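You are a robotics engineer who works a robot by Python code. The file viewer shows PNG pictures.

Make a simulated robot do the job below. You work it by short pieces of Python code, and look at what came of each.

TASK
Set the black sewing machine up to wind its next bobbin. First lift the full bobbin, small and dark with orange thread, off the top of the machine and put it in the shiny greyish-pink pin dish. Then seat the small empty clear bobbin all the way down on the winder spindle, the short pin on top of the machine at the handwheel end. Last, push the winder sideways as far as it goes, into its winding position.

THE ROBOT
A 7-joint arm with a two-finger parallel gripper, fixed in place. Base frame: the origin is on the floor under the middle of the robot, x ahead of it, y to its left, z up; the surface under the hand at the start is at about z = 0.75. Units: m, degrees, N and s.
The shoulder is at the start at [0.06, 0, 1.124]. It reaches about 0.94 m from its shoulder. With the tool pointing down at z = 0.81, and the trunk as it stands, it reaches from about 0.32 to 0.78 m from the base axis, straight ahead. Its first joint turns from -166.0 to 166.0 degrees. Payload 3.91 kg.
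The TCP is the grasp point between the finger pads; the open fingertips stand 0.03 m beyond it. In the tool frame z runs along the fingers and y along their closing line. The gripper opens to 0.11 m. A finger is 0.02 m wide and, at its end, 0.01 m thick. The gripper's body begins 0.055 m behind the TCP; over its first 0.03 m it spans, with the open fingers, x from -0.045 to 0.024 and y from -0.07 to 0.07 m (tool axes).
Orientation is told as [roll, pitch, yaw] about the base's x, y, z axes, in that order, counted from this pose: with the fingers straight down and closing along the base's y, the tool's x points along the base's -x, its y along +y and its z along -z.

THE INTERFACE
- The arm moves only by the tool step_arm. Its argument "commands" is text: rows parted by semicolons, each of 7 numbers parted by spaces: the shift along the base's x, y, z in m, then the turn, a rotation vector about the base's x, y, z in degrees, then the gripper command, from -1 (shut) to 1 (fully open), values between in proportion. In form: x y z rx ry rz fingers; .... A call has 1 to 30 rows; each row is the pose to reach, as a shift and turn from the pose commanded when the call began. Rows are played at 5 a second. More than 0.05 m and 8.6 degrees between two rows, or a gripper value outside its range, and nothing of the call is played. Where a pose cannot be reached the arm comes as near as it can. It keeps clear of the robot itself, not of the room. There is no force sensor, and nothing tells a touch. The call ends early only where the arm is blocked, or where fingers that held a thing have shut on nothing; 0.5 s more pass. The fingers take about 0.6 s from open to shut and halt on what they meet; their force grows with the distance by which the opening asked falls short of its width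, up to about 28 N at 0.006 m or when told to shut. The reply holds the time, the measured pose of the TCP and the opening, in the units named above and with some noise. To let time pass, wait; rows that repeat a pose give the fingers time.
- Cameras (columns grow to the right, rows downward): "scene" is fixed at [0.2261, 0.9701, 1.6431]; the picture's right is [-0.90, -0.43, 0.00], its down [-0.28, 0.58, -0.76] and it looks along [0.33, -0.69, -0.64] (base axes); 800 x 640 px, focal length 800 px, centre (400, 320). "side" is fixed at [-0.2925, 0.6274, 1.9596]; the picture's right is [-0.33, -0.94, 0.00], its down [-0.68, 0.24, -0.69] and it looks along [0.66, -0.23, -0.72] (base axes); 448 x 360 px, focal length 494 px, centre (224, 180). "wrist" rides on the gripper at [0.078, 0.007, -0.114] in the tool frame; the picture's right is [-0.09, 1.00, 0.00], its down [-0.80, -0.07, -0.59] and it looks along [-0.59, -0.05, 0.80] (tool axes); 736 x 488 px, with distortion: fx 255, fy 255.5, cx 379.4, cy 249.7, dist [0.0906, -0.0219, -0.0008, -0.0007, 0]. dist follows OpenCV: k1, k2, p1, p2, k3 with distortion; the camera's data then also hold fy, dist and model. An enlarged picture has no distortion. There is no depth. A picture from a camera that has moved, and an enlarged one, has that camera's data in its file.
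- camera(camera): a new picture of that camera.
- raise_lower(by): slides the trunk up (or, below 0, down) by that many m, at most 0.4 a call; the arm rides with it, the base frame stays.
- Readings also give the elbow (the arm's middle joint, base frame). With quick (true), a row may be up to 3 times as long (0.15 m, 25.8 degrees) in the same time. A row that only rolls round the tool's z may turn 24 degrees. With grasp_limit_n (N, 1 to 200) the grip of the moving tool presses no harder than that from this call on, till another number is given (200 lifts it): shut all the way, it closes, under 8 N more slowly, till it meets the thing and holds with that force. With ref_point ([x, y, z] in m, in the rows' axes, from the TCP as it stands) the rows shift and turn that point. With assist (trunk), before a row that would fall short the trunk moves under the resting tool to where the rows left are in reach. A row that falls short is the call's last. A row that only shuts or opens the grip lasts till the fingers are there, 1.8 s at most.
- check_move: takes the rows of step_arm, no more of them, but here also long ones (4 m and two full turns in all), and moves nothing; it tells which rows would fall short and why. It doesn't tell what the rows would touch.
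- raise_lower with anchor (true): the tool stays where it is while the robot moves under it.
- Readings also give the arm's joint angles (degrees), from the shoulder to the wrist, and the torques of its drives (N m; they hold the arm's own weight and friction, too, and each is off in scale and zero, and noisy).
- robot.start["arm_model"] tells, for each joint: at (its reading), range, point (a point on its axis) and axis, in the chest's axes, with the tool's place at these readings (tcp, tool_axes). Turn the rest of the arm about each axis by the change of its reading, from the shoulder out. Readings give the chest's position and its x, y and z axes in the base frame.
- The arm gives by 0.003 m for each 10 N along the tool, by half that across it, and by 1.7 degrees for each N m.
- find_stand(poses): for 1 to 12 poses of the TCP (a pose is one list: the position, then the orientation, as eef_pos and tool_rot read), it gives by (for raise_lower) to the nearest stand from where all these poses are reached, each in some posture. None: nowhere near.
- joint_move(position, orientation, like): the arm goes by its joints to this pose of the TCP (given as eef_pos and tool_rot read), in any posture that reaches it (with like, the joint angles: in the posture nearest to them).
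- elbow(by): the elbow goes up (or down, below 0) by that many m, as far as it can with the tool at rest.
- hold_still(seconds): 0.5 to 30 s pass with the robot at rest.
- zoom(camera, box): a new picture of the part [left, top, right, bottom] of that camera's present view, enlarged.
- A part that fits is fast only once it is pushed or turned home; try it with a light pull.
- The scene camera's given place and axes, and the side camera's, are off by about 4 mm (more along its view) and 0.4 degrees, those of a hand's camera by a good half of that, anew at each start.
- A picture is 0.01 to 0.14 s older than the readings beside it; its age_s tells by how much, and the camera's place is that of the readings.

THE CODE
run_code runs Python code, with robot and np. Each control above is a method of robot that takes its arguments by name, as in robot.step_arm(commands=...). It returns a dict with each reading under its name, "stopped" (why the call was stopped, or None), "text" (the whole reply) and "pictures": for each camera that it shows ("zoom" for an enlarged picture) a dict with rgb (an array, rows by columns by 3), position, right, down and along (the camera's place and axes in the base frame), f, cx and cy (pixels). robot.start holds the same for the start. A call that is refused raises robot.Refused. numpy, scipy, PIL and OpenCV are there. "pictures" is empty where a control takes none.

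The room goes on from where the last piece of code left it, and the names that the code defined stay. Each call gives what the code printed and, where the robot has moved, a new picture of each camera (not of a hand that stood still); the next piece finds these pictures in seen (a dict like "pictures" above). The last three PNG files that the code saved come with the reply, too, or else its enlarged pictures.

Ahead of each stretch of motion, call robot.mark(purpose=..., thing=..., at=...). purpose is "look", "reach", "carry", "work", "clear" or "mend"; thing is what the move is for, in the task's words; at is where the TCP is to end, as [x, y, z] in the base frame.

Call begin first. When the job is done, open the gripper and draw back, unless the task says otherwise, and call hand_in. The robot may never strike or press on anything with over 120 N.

Request:
begin()

```text
The code runs in /workdir/runs/start0.
clock: 0.0
eef_pos: [0.441, 0.2072, 1.3028]
tool_rot: [0.0, -0.1, 0.0]
finger_gap: 0.1098
joint angles: [-15.0, 6.8, 15.2, 87.8, -1.8, 85.6, 30.2]
joint torques: [-0.5, -12.62, 0.76, -5.98, -0.06, 0.08, 0.17]
elbow: [0.1333, 0.0292, 1.4956]
trunk travel left (down, up): [-0.569, 0.041]
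chest position: [0.0014, 0.0007, 1.1237]
chest axes: [[1.0, -0.0002, 0.0], [0.0002, 1.0, -0.0001], [0.0, 0.0001, 1.0]]
at 0 s; pictures: scene, wrist, side
```

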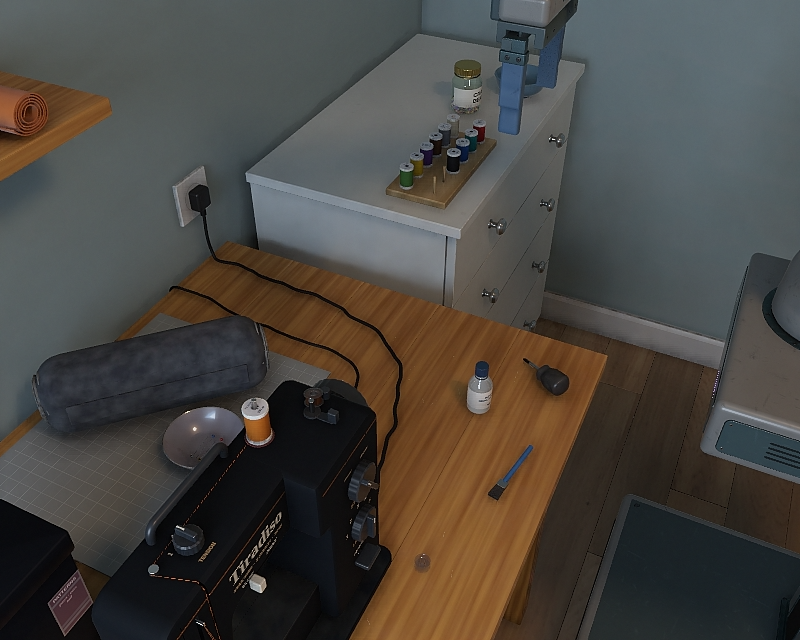

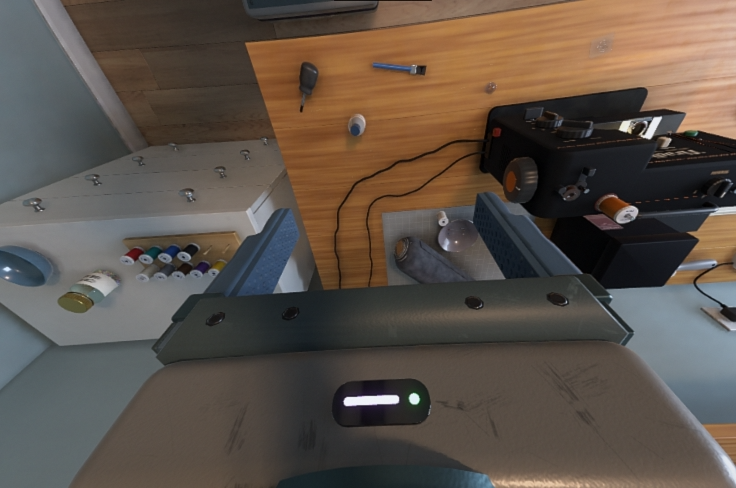

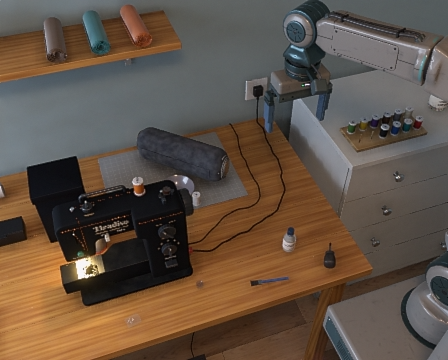

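```python
from PIL import Image
import cv2
print(robot.start.keys())
print(robot.start['arm_model'])
for k,v in robot.start['pictures'].items():
    print(k,{a:b for a,b in v.items() if a!='rgb'})
def Z(cam,box,name=None):
    r=robot.zoom(camera=cam,box=box)
    p=r['pictures']['zoom']
    if name: Image.fromarray(p['rgb']).save(name)
    return p
z1=Z('scene',[280,365,360,435],'z1.png')
z2=Z('wrist',[540,155,620,215],'z2.png')
z3=Z('side',[145,170,205,215],'z3.png')
for p in (z1,z2,z3): print(p['rgb'].shape,{a:b for a,b in p.items() if a!='rgb'})
```

```text
dict_keys(['stopped', 'text', 'clock', 'eef_pos', 'tool_rot', 'finger_gap', 'joint angles', 'joint torques', 'elbow', 'trunk travel left (down, up)', 'chest position', 'chest axes', 'pictures', 'arm_model'])
{'at': [-14.96, 6.78, 15.19, 87.82, -1.78, 85.63, 30.22], 'range': [[-164.0, 164.0], [-84.0, 118.0], [-147.0, 147.0], [2.0, 147.0], [-164.0, 164.0], [-115.0, 115.0], [-172.0, 172.0]], 'point': [[0.06, -0.0001, -0.1599], [0.06, -0.0002, 0.0001], [0.073, 0.0033, 0.1133], [0.1357, 0.0303, 0.3731], [0.2353, 0.0869, 0.4023], [0.4404, 0.2062, 0.3842], [0.4405, 0.2063, 0.3142]], 'axis': [[0.0, 0.0001, -1.0], [-0.2582, 0.9661, 0.0001], [0.114, 0.0303, 0.993], [-0.5006, 0.8651, 0.031], [0.8619, 0.5014, -0.0759], [-0.5029, 0.8643, 0.0001], [0.0002, 0.0002, -1.0]], 'slides': [False, False, False, False, False, False, False], 'tcp': [0.4405, 0.2063, 0.1792], 'tool_axes': [[-1.0, 0.0005, -0.0002], [0.0005, 1.0, 0.0002], [0.0002, 0.0002, -1.0]]}
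scene {'position': array([0.2261, 0.9701, 1.6431]), 'right': array([-0.9027, -0.4303,  0.    ]), 'down': array([-0.2772,  0.5814, -0.7649]), 'along': array([ 0.3292, -0.6905, -0.6441]), 'f': 800.4, 'cx': 400.0, 'cy': 320.0, 'age_s': 0.024}
wrist {'position': array([0.3633, 0.2125, 1.4164]), 'right': array([8.820e-02, 9.961e-01, 9.000e-04]), 'down': array([ 0.8006, -0.0713,  0.595 ]), 'along': array([ 0.5927, -0.0517, -0.8037]), 'f': 255.0, 'cx': 379.4, 'cy': 249.7, 'fy': 255.5, 'dist': array([ 0.0906, -0.0219, -0.0008, -0.0007,  0.    ]), 'model': 'radial', 'age_s': 0.03}
side {'position': array([-0.2925,  0.6274,  1.9596]), 'right': array([-0.3285, -0.9445,  0.    ]), 'down': array([-0.68  ,  0.2365, -0.694 ]), 'along': array([ 0.6555, -0.228 , -0.7199]), 'f': 494.5, 'cx': 224.0, 'cy': 180.0, 'age_s': 0.044}
(640, 800, 3) {'position': array([0.2261, 0.9701, 1.6431]), 'right': array([-0.9027, -0.4303,  0.    ]), 'down': array([-0.2772,  0.5814, -0.7649]), 'along': array([ 0.3292, -0.6905, -0.6441]), 'f': 7318.1, 'cx': 1131.4, 'cy': -411.4, 'age_s': 0.024}
(486, 736, 3) {'position': array([0.3633, 0.2125, 1.4164]), 'right': array([8.820e-02, 9.961e-01, 9.000e-04]), 'down': array([ 0.8006, -0.0713,  0.595 ]), 'along': array([ 0.5927, -0.0517, -0.8037]), 'f': 2128.0, 'cx': -1226.6, 'cy': 758.1, 'age_s': 0.03}
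(360, 448, 3) {'position': array([-0.2925,  0.6274,  1.9596]), 'right': array([-0.3285, -0.9445,  0.    ]), 'down': array([-0.68  ,  0.2365, -0.694 ]), 'along': array([ 0.6555, -0.228 , -0.7199]), 'f': 3692.6, 'cx': 589.9, 'cy': 86.7, 'age_s': 0.044}
at 0 s; pictures: z1.png, z2.png, z3.png
```

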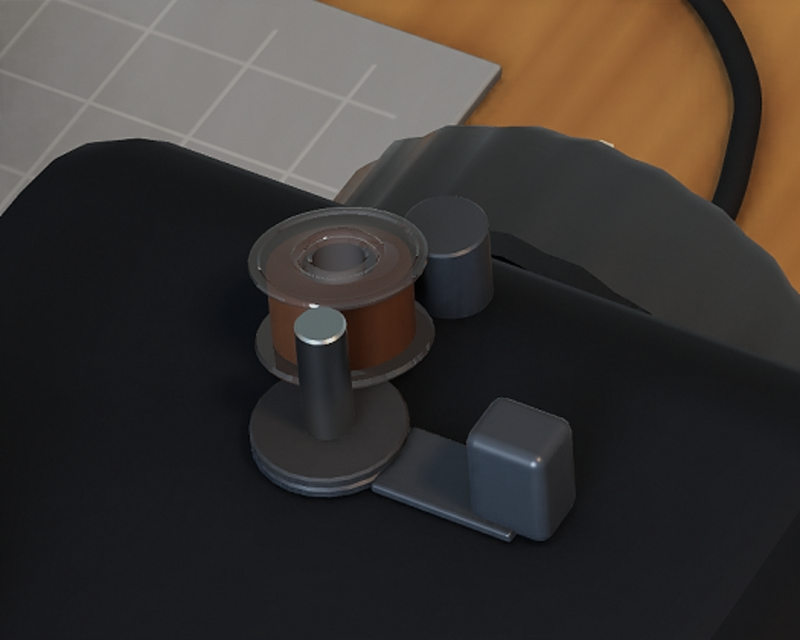

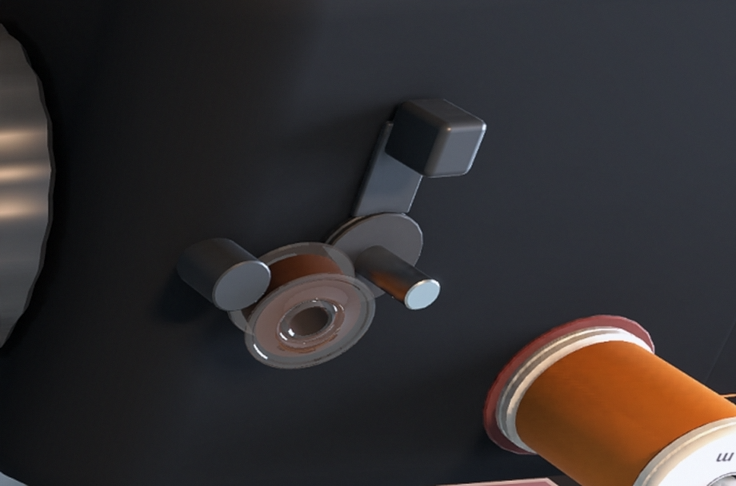

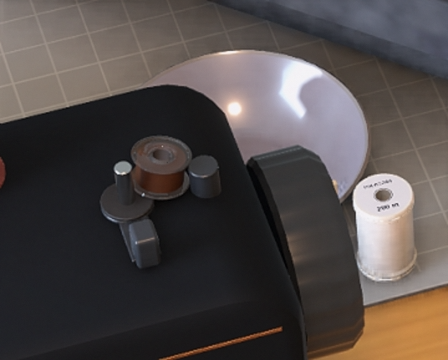

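```python
def ray(p,u,v):
    x=(u-p['cx'])/p['f']; y=(v-p['cy'])/p.get('fy',p['f'])
    if 'dist' in p and p['dist'] is not None:
        K=np.array([[p['f'],0,p['cx']],[0,p.get('fy',p['f']),p['cy']],[0,0,1]])
        x,y=cv2.undistortPoints(np.array([[[u,v]]],float),K,np.array(p['dist'],float))[0,0]
    d=x*np.array(p['right'])+y*np.array(p['down'])+np.array(p['along'])
    return np.array(p['position'],float),d/np.linalg.norm(d)
def tri(*obs):
    A=np.zeros((3,3));b=np.zeros(3);R=[]
    for p,u,v in obs:
        o,d=ray(p,u,v);M=np.eye(3)-np.outer(d,d);A+=M;b+=M@o;R.append((o,M))
    X=np.linalg.solve(A,b)
    return X.round(4),[round(float(np.linalg.norm(M@(X-o))),4) for o,M in R]
def onz(p,u,v,z):
    o,d=ray(p,u,v);return o+d*(z-o[2])/d[2]
def proj(p,X):
    X=np.atleast_2d(X)-np.array(p['position'])
    c=np.stack([X@np.array(p['right']),X@np.array(p['down']),X@np.array(p['along'])],1)
    if 'dist' in p and p['dist'] is not None:
        K=np.array([[p['f'],0,p['cx']],[0,p.get('fy',p['f']),p['cy']],[0,0,1]])
        return cv2.projectPoints(c,np.zeros(3),np.zeros(3),K,np.array(p['dist'],float))[0][:,0]
    return np.stack([p['cx']+p['f']*c[:,0]/c[:,2],p['cy']+p['f']*c[:,1]/c[:,2]],1)
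np.set_printoptions(precision=4,suppress=True)
F={'spindle top':[(320,324),(422,294),(122,167)],'full top':[(338,256),(310,321),(161,154)],'stop top':[(446,225),(242,285),(204,165)],'knob top':[(520,430),(459,137),(145,233)]}
for k,v in F.items():
    o=[(p,*q) for p,q in zip((z1,z2,z3),v)]
    print(k,tri(*o),tri(o[0],o[1]),tri(o[0],o[2]),tri(o[1],o[2]))
e1=Z('scene',[398,542,448,582],'e1.png')
e2=Z('wrist',[466,70,516,104],'e2.png')
e3=Z('side',[180,268,220,300],'e3.png')
```

```text
spindle top (array([0.5508, 0.4977, 1.0556]), [0.0032, 0.001, 0.0039]) (array([0.5513, 0.4958, 1.0576]), [0.0007, 0.0007]) (array([0.5481, 0.4994, 1.0587]), [0.0033, 0.0033]) (array([0.5529, 0.5001, 1.0506]), [0.0011, 0.0011])
full top (array([0.5573, 0.4831, 1.0502]), [0.0032, 0.0009, 0.0038]) (array([0.5578, 0.4813, 1.0522]), [0.0008, 0.0008]) (array([0.5547, 0.4848, 1.0531]), [0.0033, 0.0033]) (array([0.5595, 0.4854, 1.0451]), [0.0012, 0.0012])
stop top (array([0.5506, 0.4704, 1.0468]), [0.003, 0.0008, 0.0036]) (array([0.5511, 0.4689, 1.0488]), [0.0008, 0.0008]) (array([0.5485, 0.4719, 1.0492]), [0.0032, 0.0032]) (array([0.5525, 0.4724, 1.0421]), [0.0011, 0.0011])
knob top (array([0.5246, 0.4975, 1.05  ]), [0.0037, 0.0005, 0.0035]) (array([0.5252, 0.496 , 1.052 ]), [0.0017, 0.0017]) (array([0.5238, 0.4983, 1.0514]), [0.0036, 0.0036]) (array([0.5252, 0.4995, 1.0459]), [0.0008, 0.0008])
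at 0 s; pictures: e1.png, e2.png, e3.png
```

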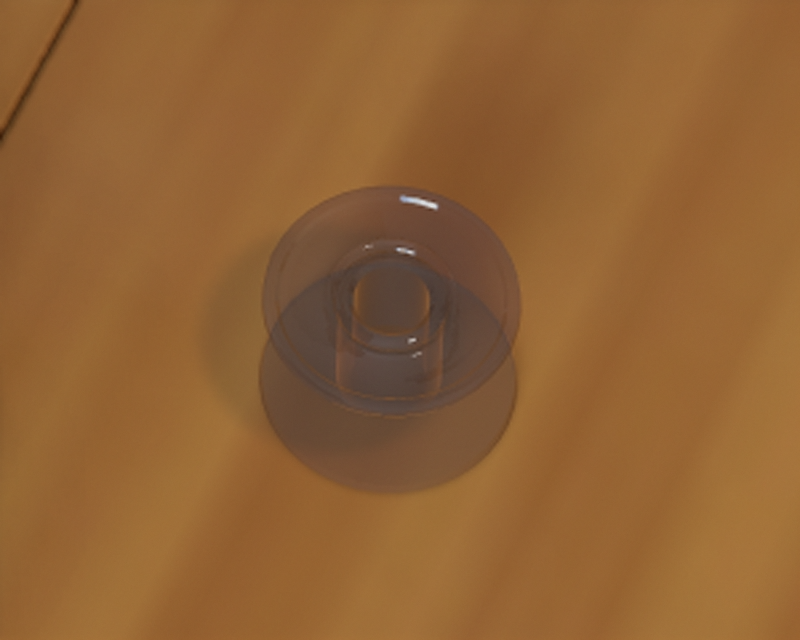

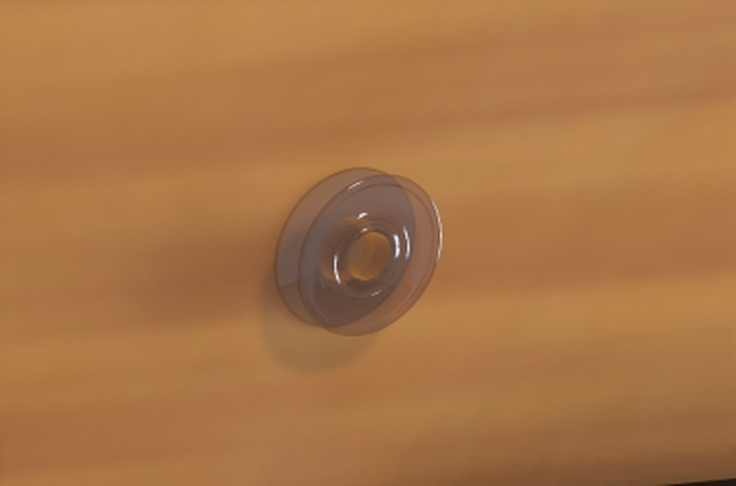

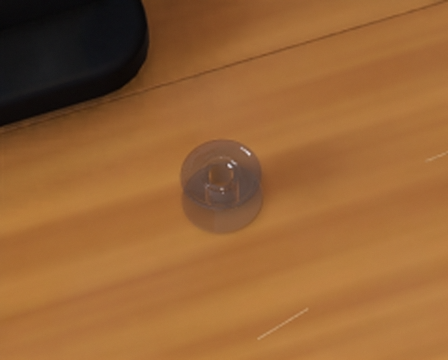

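```python
print(tri((e1,392,298),(e2,371,255),(e3,220,174)), tri((e1,392,298),(e2,371,255)))
print(tri((e1,388,380),(e2,346,247),(e3,222,199)))
d1=Z('scene',[150,385,280,485],'d1.png')
d2=Z('wrist',[405,195,505,262],'d2.png')
d3=Z('side',[150,160,215,212],'d3.png')
```

```text
(array([0.4443, 0.4424, 0.7632]), [0.0045, 0.0002, 0.0045]) (array([0.4454, 0.4414, 0.7676]), [0.0016, 0.0016])
(array([0.4443, 0.4424, 0.7518]), [0.0046, 0.0003, 0.0045])
at 0 s; pictures: d1.png, d2.png, d3.png
```

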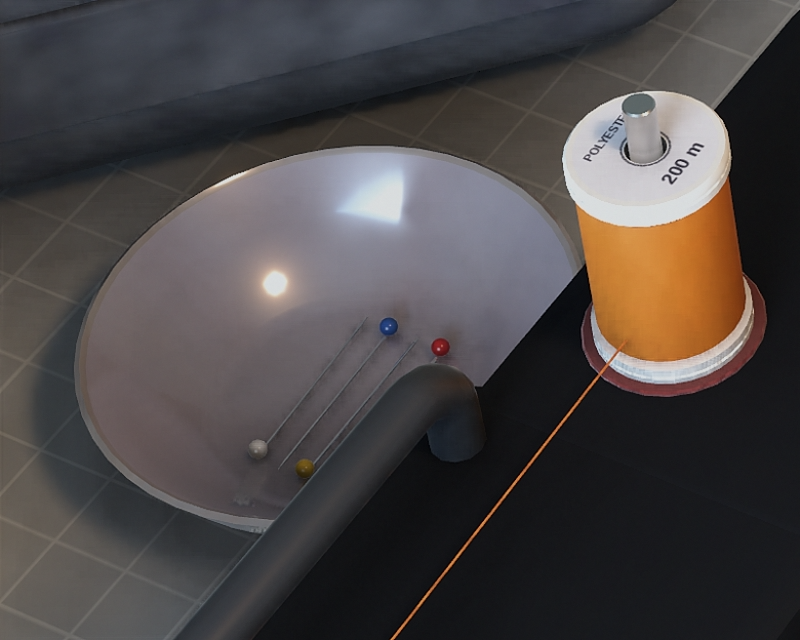

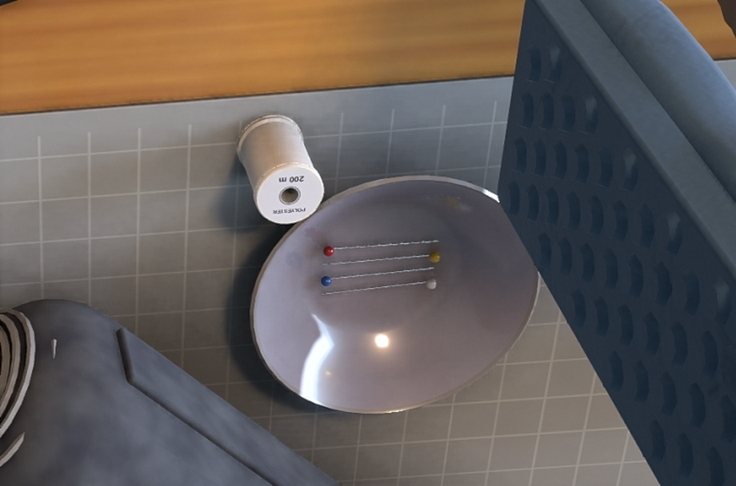

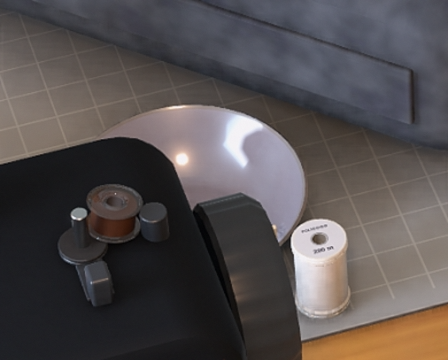

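```python
for n,a,b in [('red',(440,347),(329,251)),('blue',(389,326),(326,281)),('white',(258,449),(432,285)),('yellow',(305,467),(435,257))]:
    print(n,tri((d1,*a),(d2,*b)))
print('white spool',tri((d2,289,195),(d3,319,238)))
from scipy.optimize import least_squares
def circfit(P):
    P=np.array(P)[:,:2]
    A=np.c_[2*P,np.ones(len(P))];b=(P**2).sum(1)
    s=np.linalg.lstsq(A,b,rcond=None)[0];r=np.sqrt(s[2]+s[0]**2+s[1]**2)
    return s[:2],round(r,4),round(np.std(np.linalg.norm(P-s[:2],axis=1)),5)
r1=[(75,370),(100,280),(160,215),(240,172),(350,146),(450,157),(530,195),(575,255),(120,470),(200,517),(250,531)]
r2=[(250,310),(265,255),(350,189),(420,176),(480,187),(520,325),(450,395),(370,412),(300,398),(262,355)]
r3=[(120,121),(180,105),(240,112),(290,148),(306,190),(297,225)]
for z in (0.77,0.775,0.78,0.785,0.79):
    print(z,[circfit([onz(p,*q,z) for q in rr]) for p,rr in ((d1,r1),(d2,r2),(d3,r3))])
m1=Z('scene',[80,330,420,640],'m1.png')
m2=Z('wrist',[470,70,736,250],'m2.png')
m3=Z('side',[20,120,260,320],'m3.png')
```

```text
red (array([0.7892, 0.3838, 0.7665]), [0.002, 0.002])
blue (array([0.8039, 0.3836, 0.7666]), [0.002, 0.002])
white (array([0.8091, 0.4275, 0.7669]), [0.0016, 0.0016])
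yellow (array([0.7958, 0.4273, 0.7669]), [0.002, 0.002])
white spool (array([0.7466, 0.3607, 0.7849]), [0.0009, 0.0009])
0.77 [(array([0.816, 0.392]), np.float64(0.0592), np.float64(0.00065)), (array([0.8107, 0.4103]), np.float64(0.0588), np.float64(0.00082)), (array([0.8079, 0.4102]), np.float64(0.059), np.float64(0.00042))]
0.775 [(array([0.8126, 0.3953]), np.float64(0.0588), np.float64(0.00065)), (array([0.8073, 0.4088]), np.float64(0.0584), np.float64(0.00081)), (array([0.8033, 0.4111]), np.float64(0.0587), np.float64(0.00042))]
0.78 [(array([0.8092, 0.3986]), np.float64(0.0585), np.float64(0.00065)), (array([0.8038, 0.4072]), np.float64(0.0579), np.float64(0.0008)), (array([0.7986, 0.4121]), np.float64(0.0585), np.float64(0.00042))]
0.785 [(array([0.8059, 0.4019]), np.float64(0.0581), np.float64(0.00064)), (array([0.8003, 0.4057]), np.float64(0.0575), np.float64(0.0008)), (array([0.794, 0.413]), np.float64(0.0582), np.float64(0.00041))]
0.79 [(array([0.8025, 0.4052]), np.float64(0.0578), np.float64(0.00064)), (array([0.7969, 0.4042]), np.float64(0.057), np.float64(0.00079)), (array([0.7894, 0.4139]), np.float64(0.058), np.float64(0.00041))]
at 0 s; pictures: m1.png, m2.png, m3.png
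```

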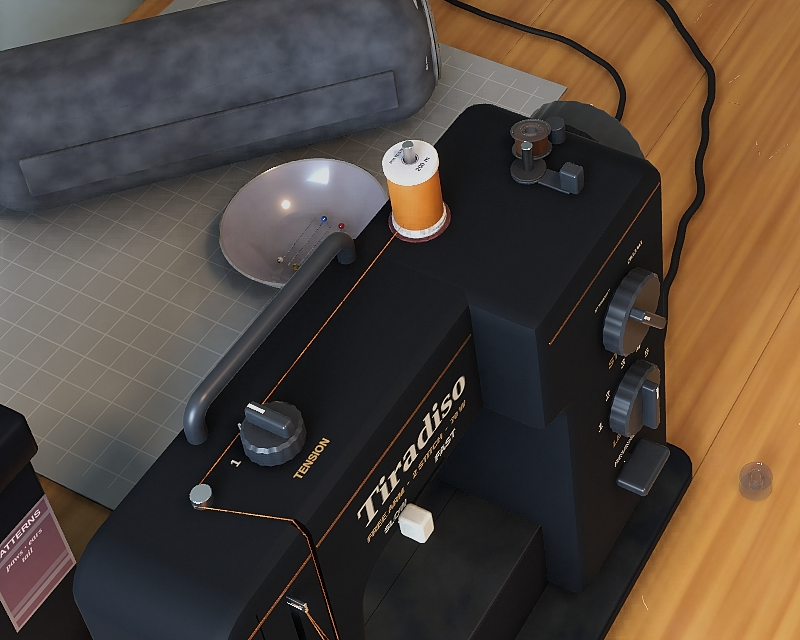

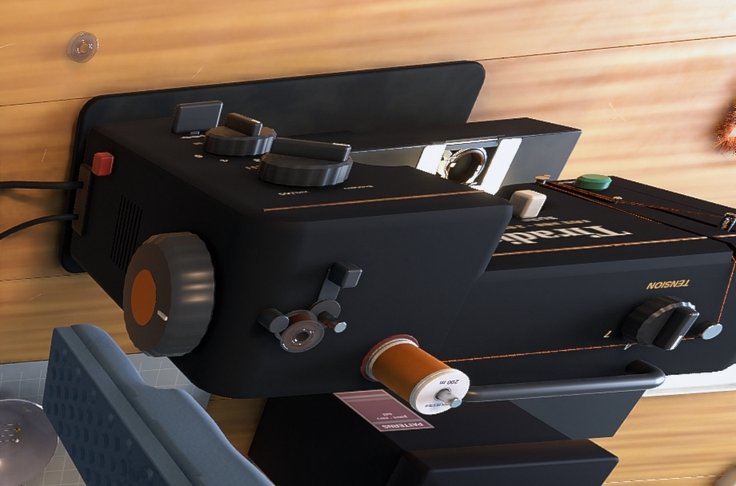

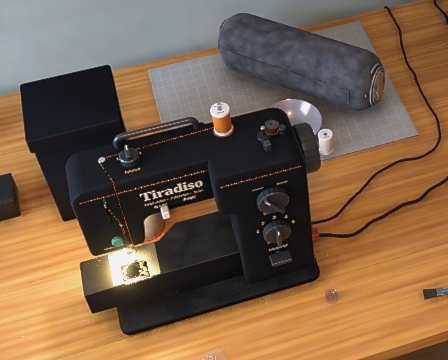

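```python
o1=Z('wrist',[575,25,630,65],'o1.png')
o2=Z('side',[112,304,152,336],'o2.png')
print('spool pin',tri((m1,408,143),(m2,455,403),(m3,220,104)), tri((d1,638,103),(m2,455,403)))
print('guide',tri((m1,201,493),(m2,712,331),(m3,102,159)))
o3=Z('scene',[470,0,610,140],'o3.png')
```

```text
spool pin (array([0.5824, 0.5467, 1.0886]), [0.0034, 0.001, 0.0042]) (array([0.5833, 0.5453, 1.0903]), [0.0008, 0.0008])
guide (array([0.5784, 0.7161, 1.042 ]), [0.0035, 0.0009, 0.0041])
at 0 s; pictures: o1.png, o2.png, o3.png
```

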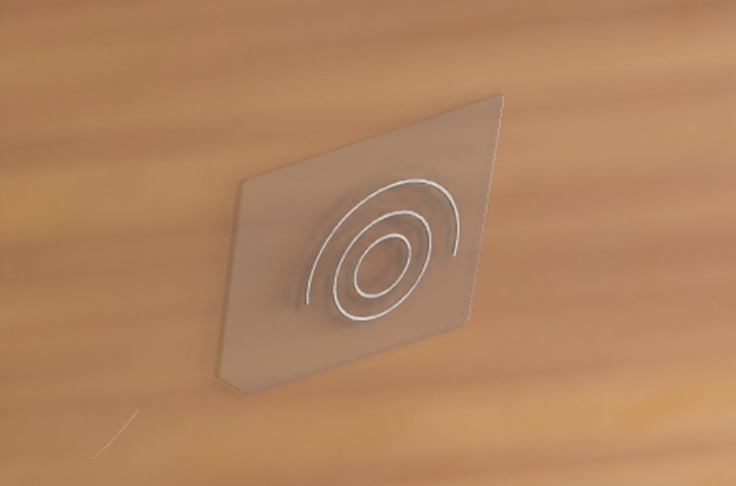

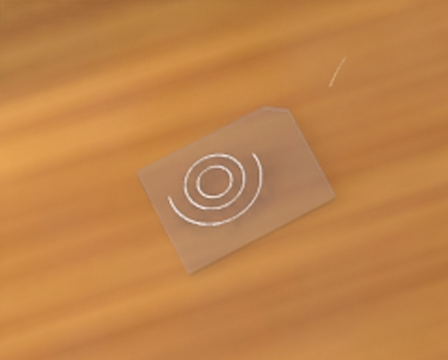

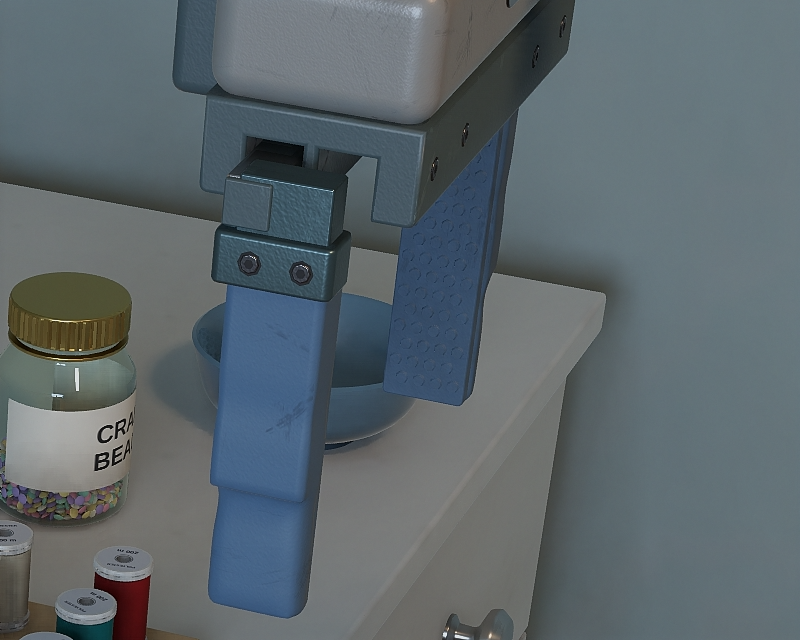

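```python
b1=Z('scene',[296,382,341,428],'b1.png')
b2=Z('wrist',[556,172,594,204],'b2.png')
b3=Z('side',[155,184,179,206],'b3.png')
```

```text
at 0 s; pictures: b1.png, b2.png, b3.png
```

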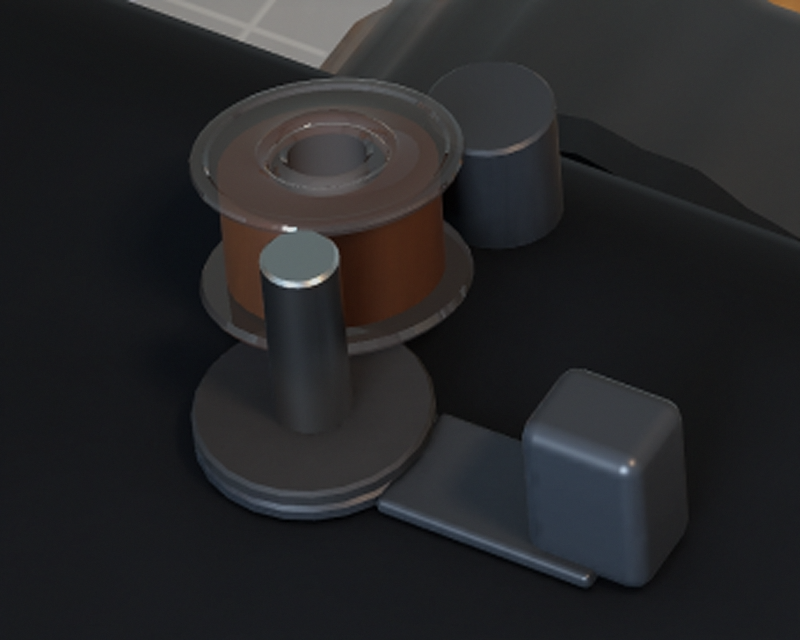

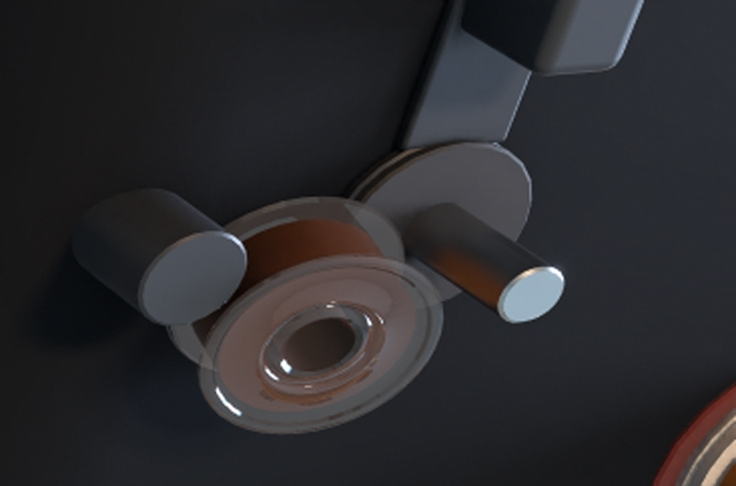

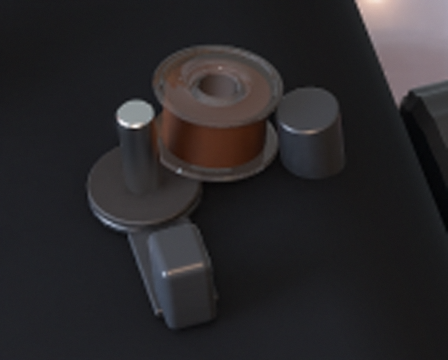

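```python
from scipy.spatial.transform import Rotation as Rot
S0,_=tri((b1,300,258),(b2,531,294),(b3,135,113));print(S0,_)
def shifted(p,uv,X):
    q=dict(p);o,d=ray(p,*uv);M=np.eye(3)-np.outer(d,d);q['position']=o+M@(X-o);return q
B=[shifted(b1,(300,258),S0),shifted(b2,(531,294),S0),shifted(b3,(135,113),S0)]
print('stop',tri((B[0],492,108),(B[1],193,277),(B[2],308,110)))
print('disc',tri((B[0],314,412),(B[2],143,183)))
def circ(c,n,r,N=72):
    n=np.array(n,float)/np.linalg.norm(n);a=np.cross(n,[1,0,0]);a/=np.linalg.norm(a);b=np.cross(n,a)
    t=np.linspace(0,2*np.pi,N)[:,None];return np.array(c)+r*(np.cos(t)*a+np.sin(t)*b)
def rimres(p,pts,c,n,r):
    out=[]
    for q in pts:
        o,d=ray(p,*q);X=o+d*((c-o)@n)/(d@n);out.append(np.linalg.norm(X-c)-r)
    return out
top=[[(190,165),(215,118),(270,88),(340,78),(410,90),(450,116),(464,148),(440,193),(380,222),(290,229),(220,206)],
     [(198,372),(220,318),(270,277),(340,255),(400,261),(435,288),(442,320),(415,375),(360,416),(285,433),(225,417)],
     [(153,84),(175,55),(215,44),(260,56),(284,88),(262,119),(220,127),(175,114)]]
bot=[[(201,285),(212,256),(225,325),(260,345),(370,351),(430,330),(465,298),(474,268),(455,230)],
     [(235,221),(280,200),(320,196),(370,208),(400,238),(168,330),(185,358)],
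     [(160,160),(185,176),(215,181),(250,174),(274,155)]]
def unpack(x):
    n=np.array([x[3],x[4],1]);n/=np.linalg.norm(n);return x[:3],n,x[5],x[6]
def res(x):
    c,n,r,h=unpack(x);o=[]
    for p,t,b in zip(B,top,bot): o+=rimres(p,t,c+n*h/2,n,r)+rimres(p,b,c-n*h/2,n,r)
    return np.array(o)*1e3
s=least_squares(res,[.557,.483,1.044,0,0,.0102,.0117]);cB,nB,rB,hB=unpack(s.x);print(cB,nB,rB,hB,np.std(s.fun),np.degrees(np.arccos(nB[2])))
def overlay(p,curves,name,pts=[]):
    im=np.ascontiguousarray(p['rgb']).copy()
    for c in curves:
        uv=proj(p,c);cv2.polylines(im,[(uv*16).astype(np.int32)],False,(0,255,0),1,cv2.LINE_AA,4)
    for X in pts:
        u,v=proj(p,X)[0];cv2.drawMarker(im,(int(round(u)),int(round(v))),(255,0,0),cv2.MARKER_CROSS,10,1)
    Image.fromarray(im).save(name)
P0=tri((B[0],492,108),(B[1],193,277),(B[2],308,110))[0]
up=np.array([0,0,1.])
for i,p in enumerate(B):
    overlay(p,[circ(cB+nB*hB/2,nB,rB),circ(cB-nB*hB/2,nB,rB),circ(S0,up,.003),circ(S0-up*.016,up,.009),circ(P0,up,.0048),circ(P0-up*.0105,up,.005)],f'ov{i}.png')
```

```text
[0.5507 0.4976 1.0555] [0.0031, 0.001, 0.0039]
stop (array([0.5506, 0.4705, 1.0466]), [0.0001, 0.0001, 0.0001])
disc (array([0.5507, 0.4978, 1.0394]), [0.0, 0.0])
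[0.5567 0.484  1.0447] [ 0.09   -0.1821  0.9791] 0.010183413986278284 0.011040327596839084 0.13580901807296322 11.72098967379718
at 0 s; pictures: ov0.png, ov1.png, ov2.png
```

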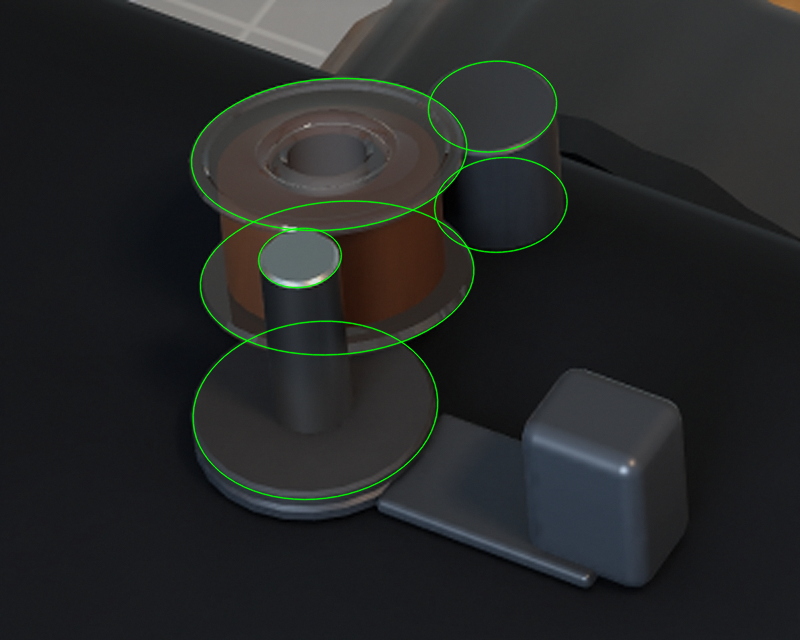

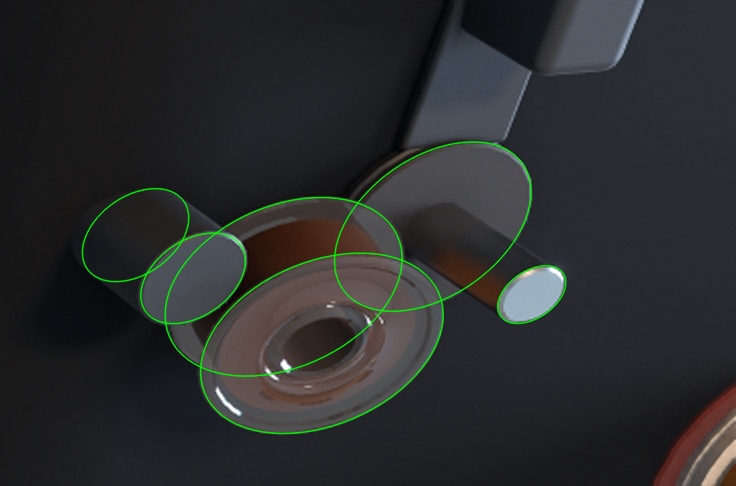

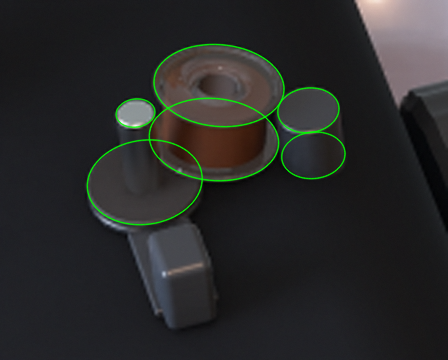

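```python
R0=np.diag([-1.,1,-1])
def RT(rpy): return Rot.from_euler('xyz',rpy,degrees=True).as_matrix()@R0
def rpy_of(R): return Rot.from_matrix(R@R0.T).as_euler('xyz',degrees=True)
for th in (25,30,33,36,40,45):
    R=RT([0,-th,29]); tcp=np.array([0.797,0.405,0.77])-R@np.array([0.004,0,0.023])
    r=robot.find_stand(poses=[list(tcp)+[0,-th,29]])
    print(th,tcp,r['text'])
f1=Z('scene',[300,430,450,600],'f1.png')
f2=Z('wrist',[474,76,614,170],'f2.png')
f3=Z('side',[140,200,230,296],'f3.png')
```

```text
25 [0.7917 0.402  0.7925] by: None
30 [0.79   0.4011 0.7919] by: None
33 [0.789  0.4006 0.7915] by: None
36 [0.788 0.4   0.791] by: None
40 [0.7867 0.3993 0.7902] by: None
45 [0.7852 0.3985 0.7891] by: -0.1
at 0 s; pictures: scene, wrist, side, f1.png, f2.png, f3.png
```

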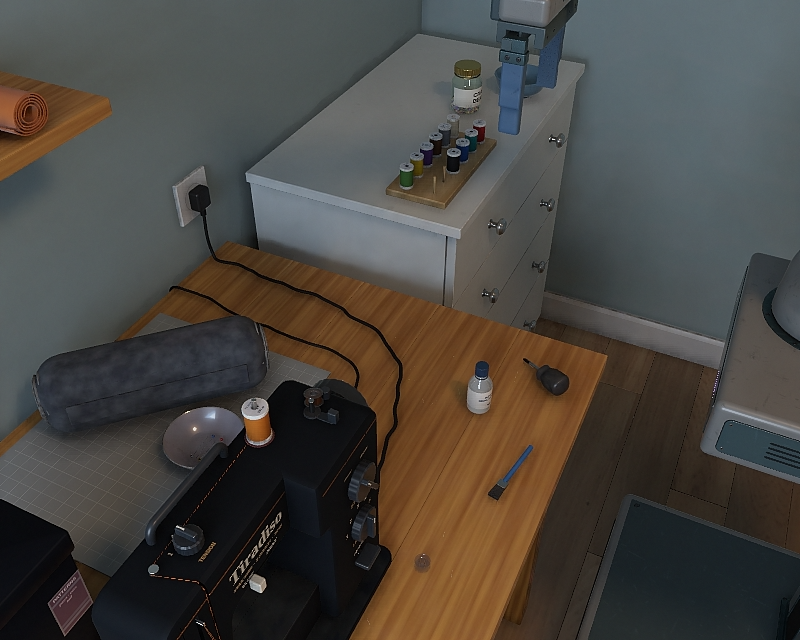

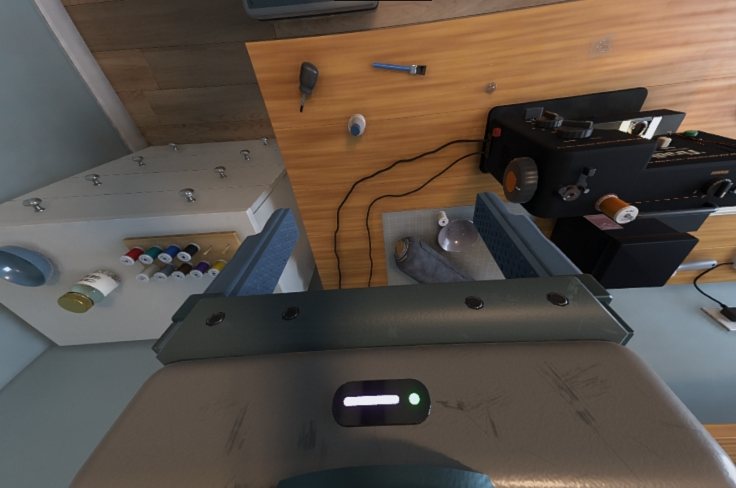

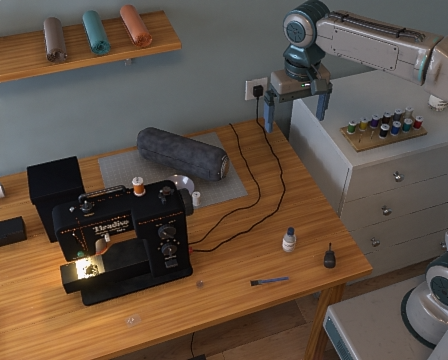

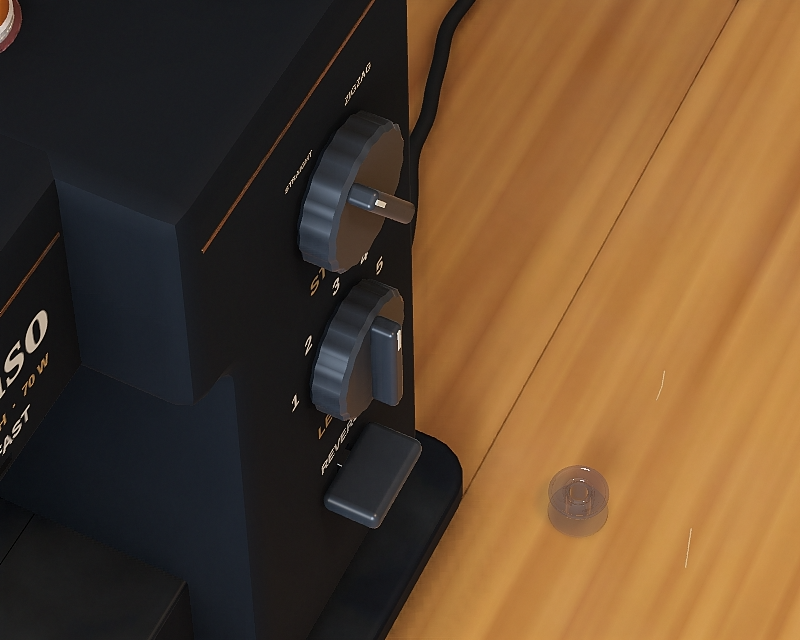

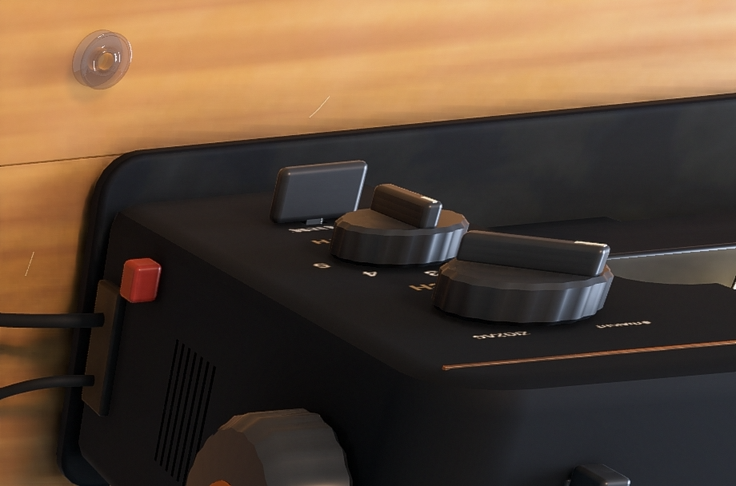

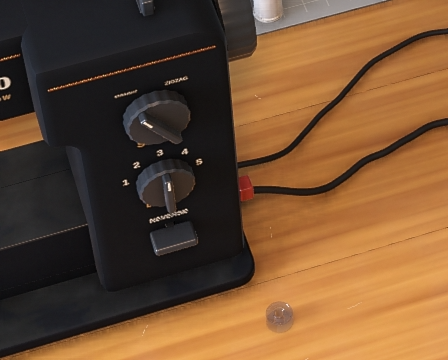

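```python
print('dial1 mark',tri((f1,381,204),(f2,590,242),(f3,146,124)))
print('dial1 end',tri((f1,412,213),(f2,440,233),(f3,180,136)))
print('dial2 mark',tri((f1,399,340),(f2,428,199),(f3,168,186)))
print('rev corner',tri((f1,420,441),(f2,284,171),(f3,197,239)))
print('stripe end',tri((f2,443,368),(f3,215,47)))
print('handwheel centre',onz(m2,143,297,0.99),onz(m2,143,297,1.0))
print('bottle top',tri((seen['scene'],482,365),(seen['wrist'],355,130),(seen['side'],291,230)))
AM=robot.start['arm_model']
def fk(q,chest=np.array([0.0,0,1.124])):
    R=np.eye(3);t=np.zeros(3);pts=[]
    for i in range(7):
        a=np.array(AM['axis'][i]);p=np.array(AM['point'][i]);pts.append(R@p+t+chest)
        Ri=Rot.from_rotvec(a/np.linalg.norm(a)*np.radians(q[i]-AM['at'][i])).as_matrix()
        t=R@(p-Ri@p)+t;R=R@Ri
    return R@np.array(AM['tcp'])+t+chest,R@np.array(AM['tool_axes']).T,np.array(pts)
for e in (2,10,15,20,25,30,40):
    q=list(AM['at']);q[3]=e;_,_,pts=fk(q);print(e,np.linalg.norm(pts[5]-pts[1]))
cur_p=np.array(robot.start['eef_pos']);cur_R=RT([0,0,0])
def row(p,R,g,p0=None,Rr=None):
    p0=cur_p if p0 is None else p0;Rr=cur_R if Rr is None else Rr
    rv=Rot.from_matrix(R@Rr.T).as_rotvec(degrees=True)
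    return ' '.join(f'{v:.5f}' for v in [*(np.array(p)-p0),*rv,g])
for th in (38,42,45,48,52,56):
    R=RT([0,-th,29]); tcp=np.array([0.792,0.402,0.77])-R@np.array([0.004,0,0.023])
    w=tcp-R[:,2]*0.205
    print(th,np.linalg.norm(w-[.06,0,1.124]).round(3),robot.find_stand(poses=[list(tcp)+[0,-th,29]])['text'],robot.check_move(commands=row(tcp,R,1))['text'])
```

```text
dial1 mark (array([0.4764, 0.5156, 0.982 ]), [0.0035, 0.0008, 0.0037])
dial1 end (array([0.4799, 0.4918, 0.9501]), [0.0026, 0.0032, 0.0039])
dial2 mark (array([0.4766, 0.5066, 0.9088]), [0.0037, 0.0005, 0.0039])
rev corner (array([0.4783, 0.4908, 0.8355]), [0.0043, 0.0002, 0.0043])
stripe end (array([0.4983, 0.4628, 1.0125]), [0.0011, 0.0011])
handwheel centre [0.554  0.4199 0.99  ] [0.5495 0.415  1.    ]
bottle top (array([0.4806, 0.153 , 0.839 ]), [0.0046, 0.0013, 0.0041])
2 0.7311253356907813
10 0.7337323071529255
15 0.7335494876757287
20 0.7319726256521291
25 0.7290047377127883
30 0.7246515019569367
40 0.7118249408158717
38 0.719 by: None every row is in reach
42 0.709 by: -0.1 every row is in reach
45 0.703 by: -0.1 every row is in reach
48 0.697 by: -0.2 every row is in reach
52 0.691 by: -0.2 every row is in reach
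56 0.686 by: -0.2 every row is in reach
at 0 s; pictures: scene, wrist, side
```

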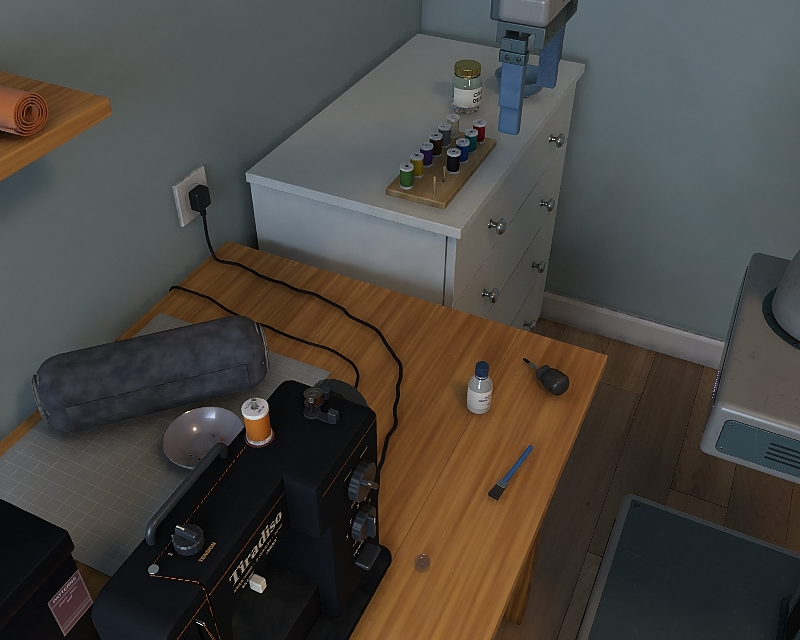

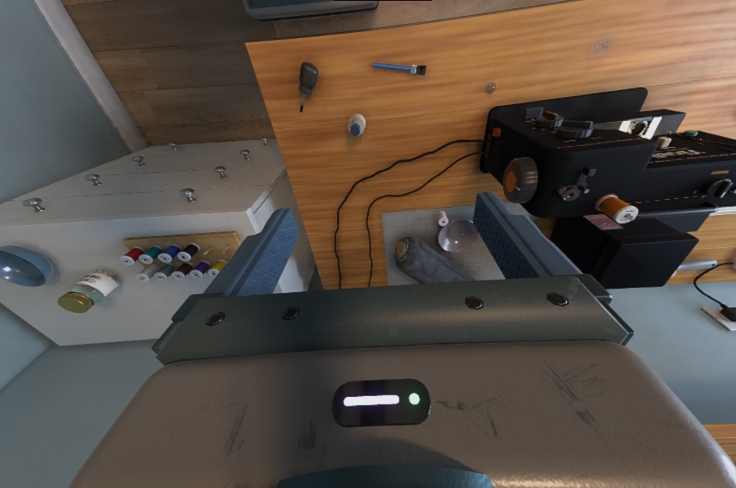

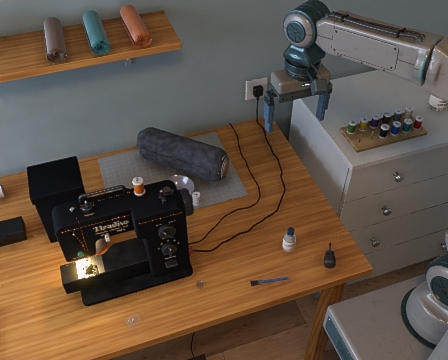

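```python
from scipy.interpolate import PchipInterpolator
G=lambda gap: 2*gap/0.11-1
CT=np.array([0.01,0,0.03])   # low finger corner in tool frame
cur_p=np.array([0.441,0.2072,1.3028]);cur_rpy=np.zeros(3);cur_R=RT(cur_rpy);cur_g=1.0
def plan(wps,vmax=0.04,wmax=7.5,nmin=3):
    """wps: list of (tcp, rpy, g); smooth path from the commanded pose"""
    W=np.array([[*cur_p,*cur_rpy,cur_g]]+[[*p,*r,g] for p,r,g in wps])
    def cost(a,b): return max(np.linalg.norm(a[:3]-b[:3])/vmax,np.degrees(Rot.from_matrix(RT(a[3:6])@RT(b[3:6]).T).magnitude())/wmax,1e-6)
    s=np.r_[0,np.cumsum([cost(a,b) for a,b in zip(W[:-1],W[1:])])]
    f=PchipInterpolator(s,W);ss=np.linspace(0,s[-1],300);D=f(ss)
    L=np.r_[0,np.cumsum([cost(a,b) for a,b in zip(D[:-1],D[1:])])]
    n=nmin
    while True:
        k=np.arange(n);v=np.minimum(1,np.minimum((k+1)/2.5,(n-k)/3.5))
        if v.sum()>=L[-1]:break
        n+=1
    return f(np.interp(np.cumsum(v)/v.sum()*L[-1],L,ss))
def cmds(P): return ';'.join(row(w[:3],RT(w[3:6]),float(np.clip(w[6],-1,1))) for w in P)
def play(P,**kw):
    global cur_p,cur_rpy,cur_R,cur_g,last
    last=robot.step_arm(commands=cmds(P),**kw)
    w=np.array(P[-1]);cur_p=w[:3].copy();cur_rpy=w[3:6].copy();cur_R=RT(cur_rpy);cur_g=w[6]
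    print('cmd',cur_p,cur_rpy,'stopped:',last['stopped']);print(last['text'])
    return last
rpyA=np.array([0,-42,101.])
cornerA=np.array([cB[0]+0.0005,cB[1]-0.0005,1.0415])
tcpA=cornerA-RT(rpyA)@CT
P=plan([(tcpA+[-0.015,-0.04,0.10],[0,-36,87],G(0.04)),(tcpA+[0,0,0.035],rpyA,G(0.031))])
print(len(P),robot.check_move(commands=cmds(P))['text'])
robot.mark(purpose='reach',thing='full bobbin',at=[float(v) for v in tcpA])
play(P)
a1=Z('scene',[270,335,370,435],'a1.png')
a2=Z('wrist',[300,110,450,250],'a2.png')
a3=Z('side',[145,165,200,210],'a3.png')
```

```text
17 every row is in reach
cmd [0.5596 0.4711 1.1055] [  0. -42. 101.] stopped: None
clock: 3.9
eef_pos: [0.5583, 0.4701, 1.107]
tool_rot: [0.2, -42.1, 101.0]
finger_gap: 0.0309
joint angles: [-8.8, 51.0, 44.7, 71.2, 6.4, 48.4, -69.7]
joint torques: [0.1, -24.5, 4.5, -5.1, 0.8, -0.3, 0.2]
elbow: [0.3638, 0.0749, 1.3416]
joints allow a turn about the tool's z of: [270.0, -130.0]
trunk travel left (down, up): [-0.569, 0.041]
chest position: [0.0015, 0.0006, 1.1238]
chest axes: [[1.0, 0.0, -0.0001], [0.0, 1.0, -0.0001], [0.0001, 0.0001, 1.0]]
at 4 s; pictures: scene, wrist, side, a1.png, a2.png, a3.png
```

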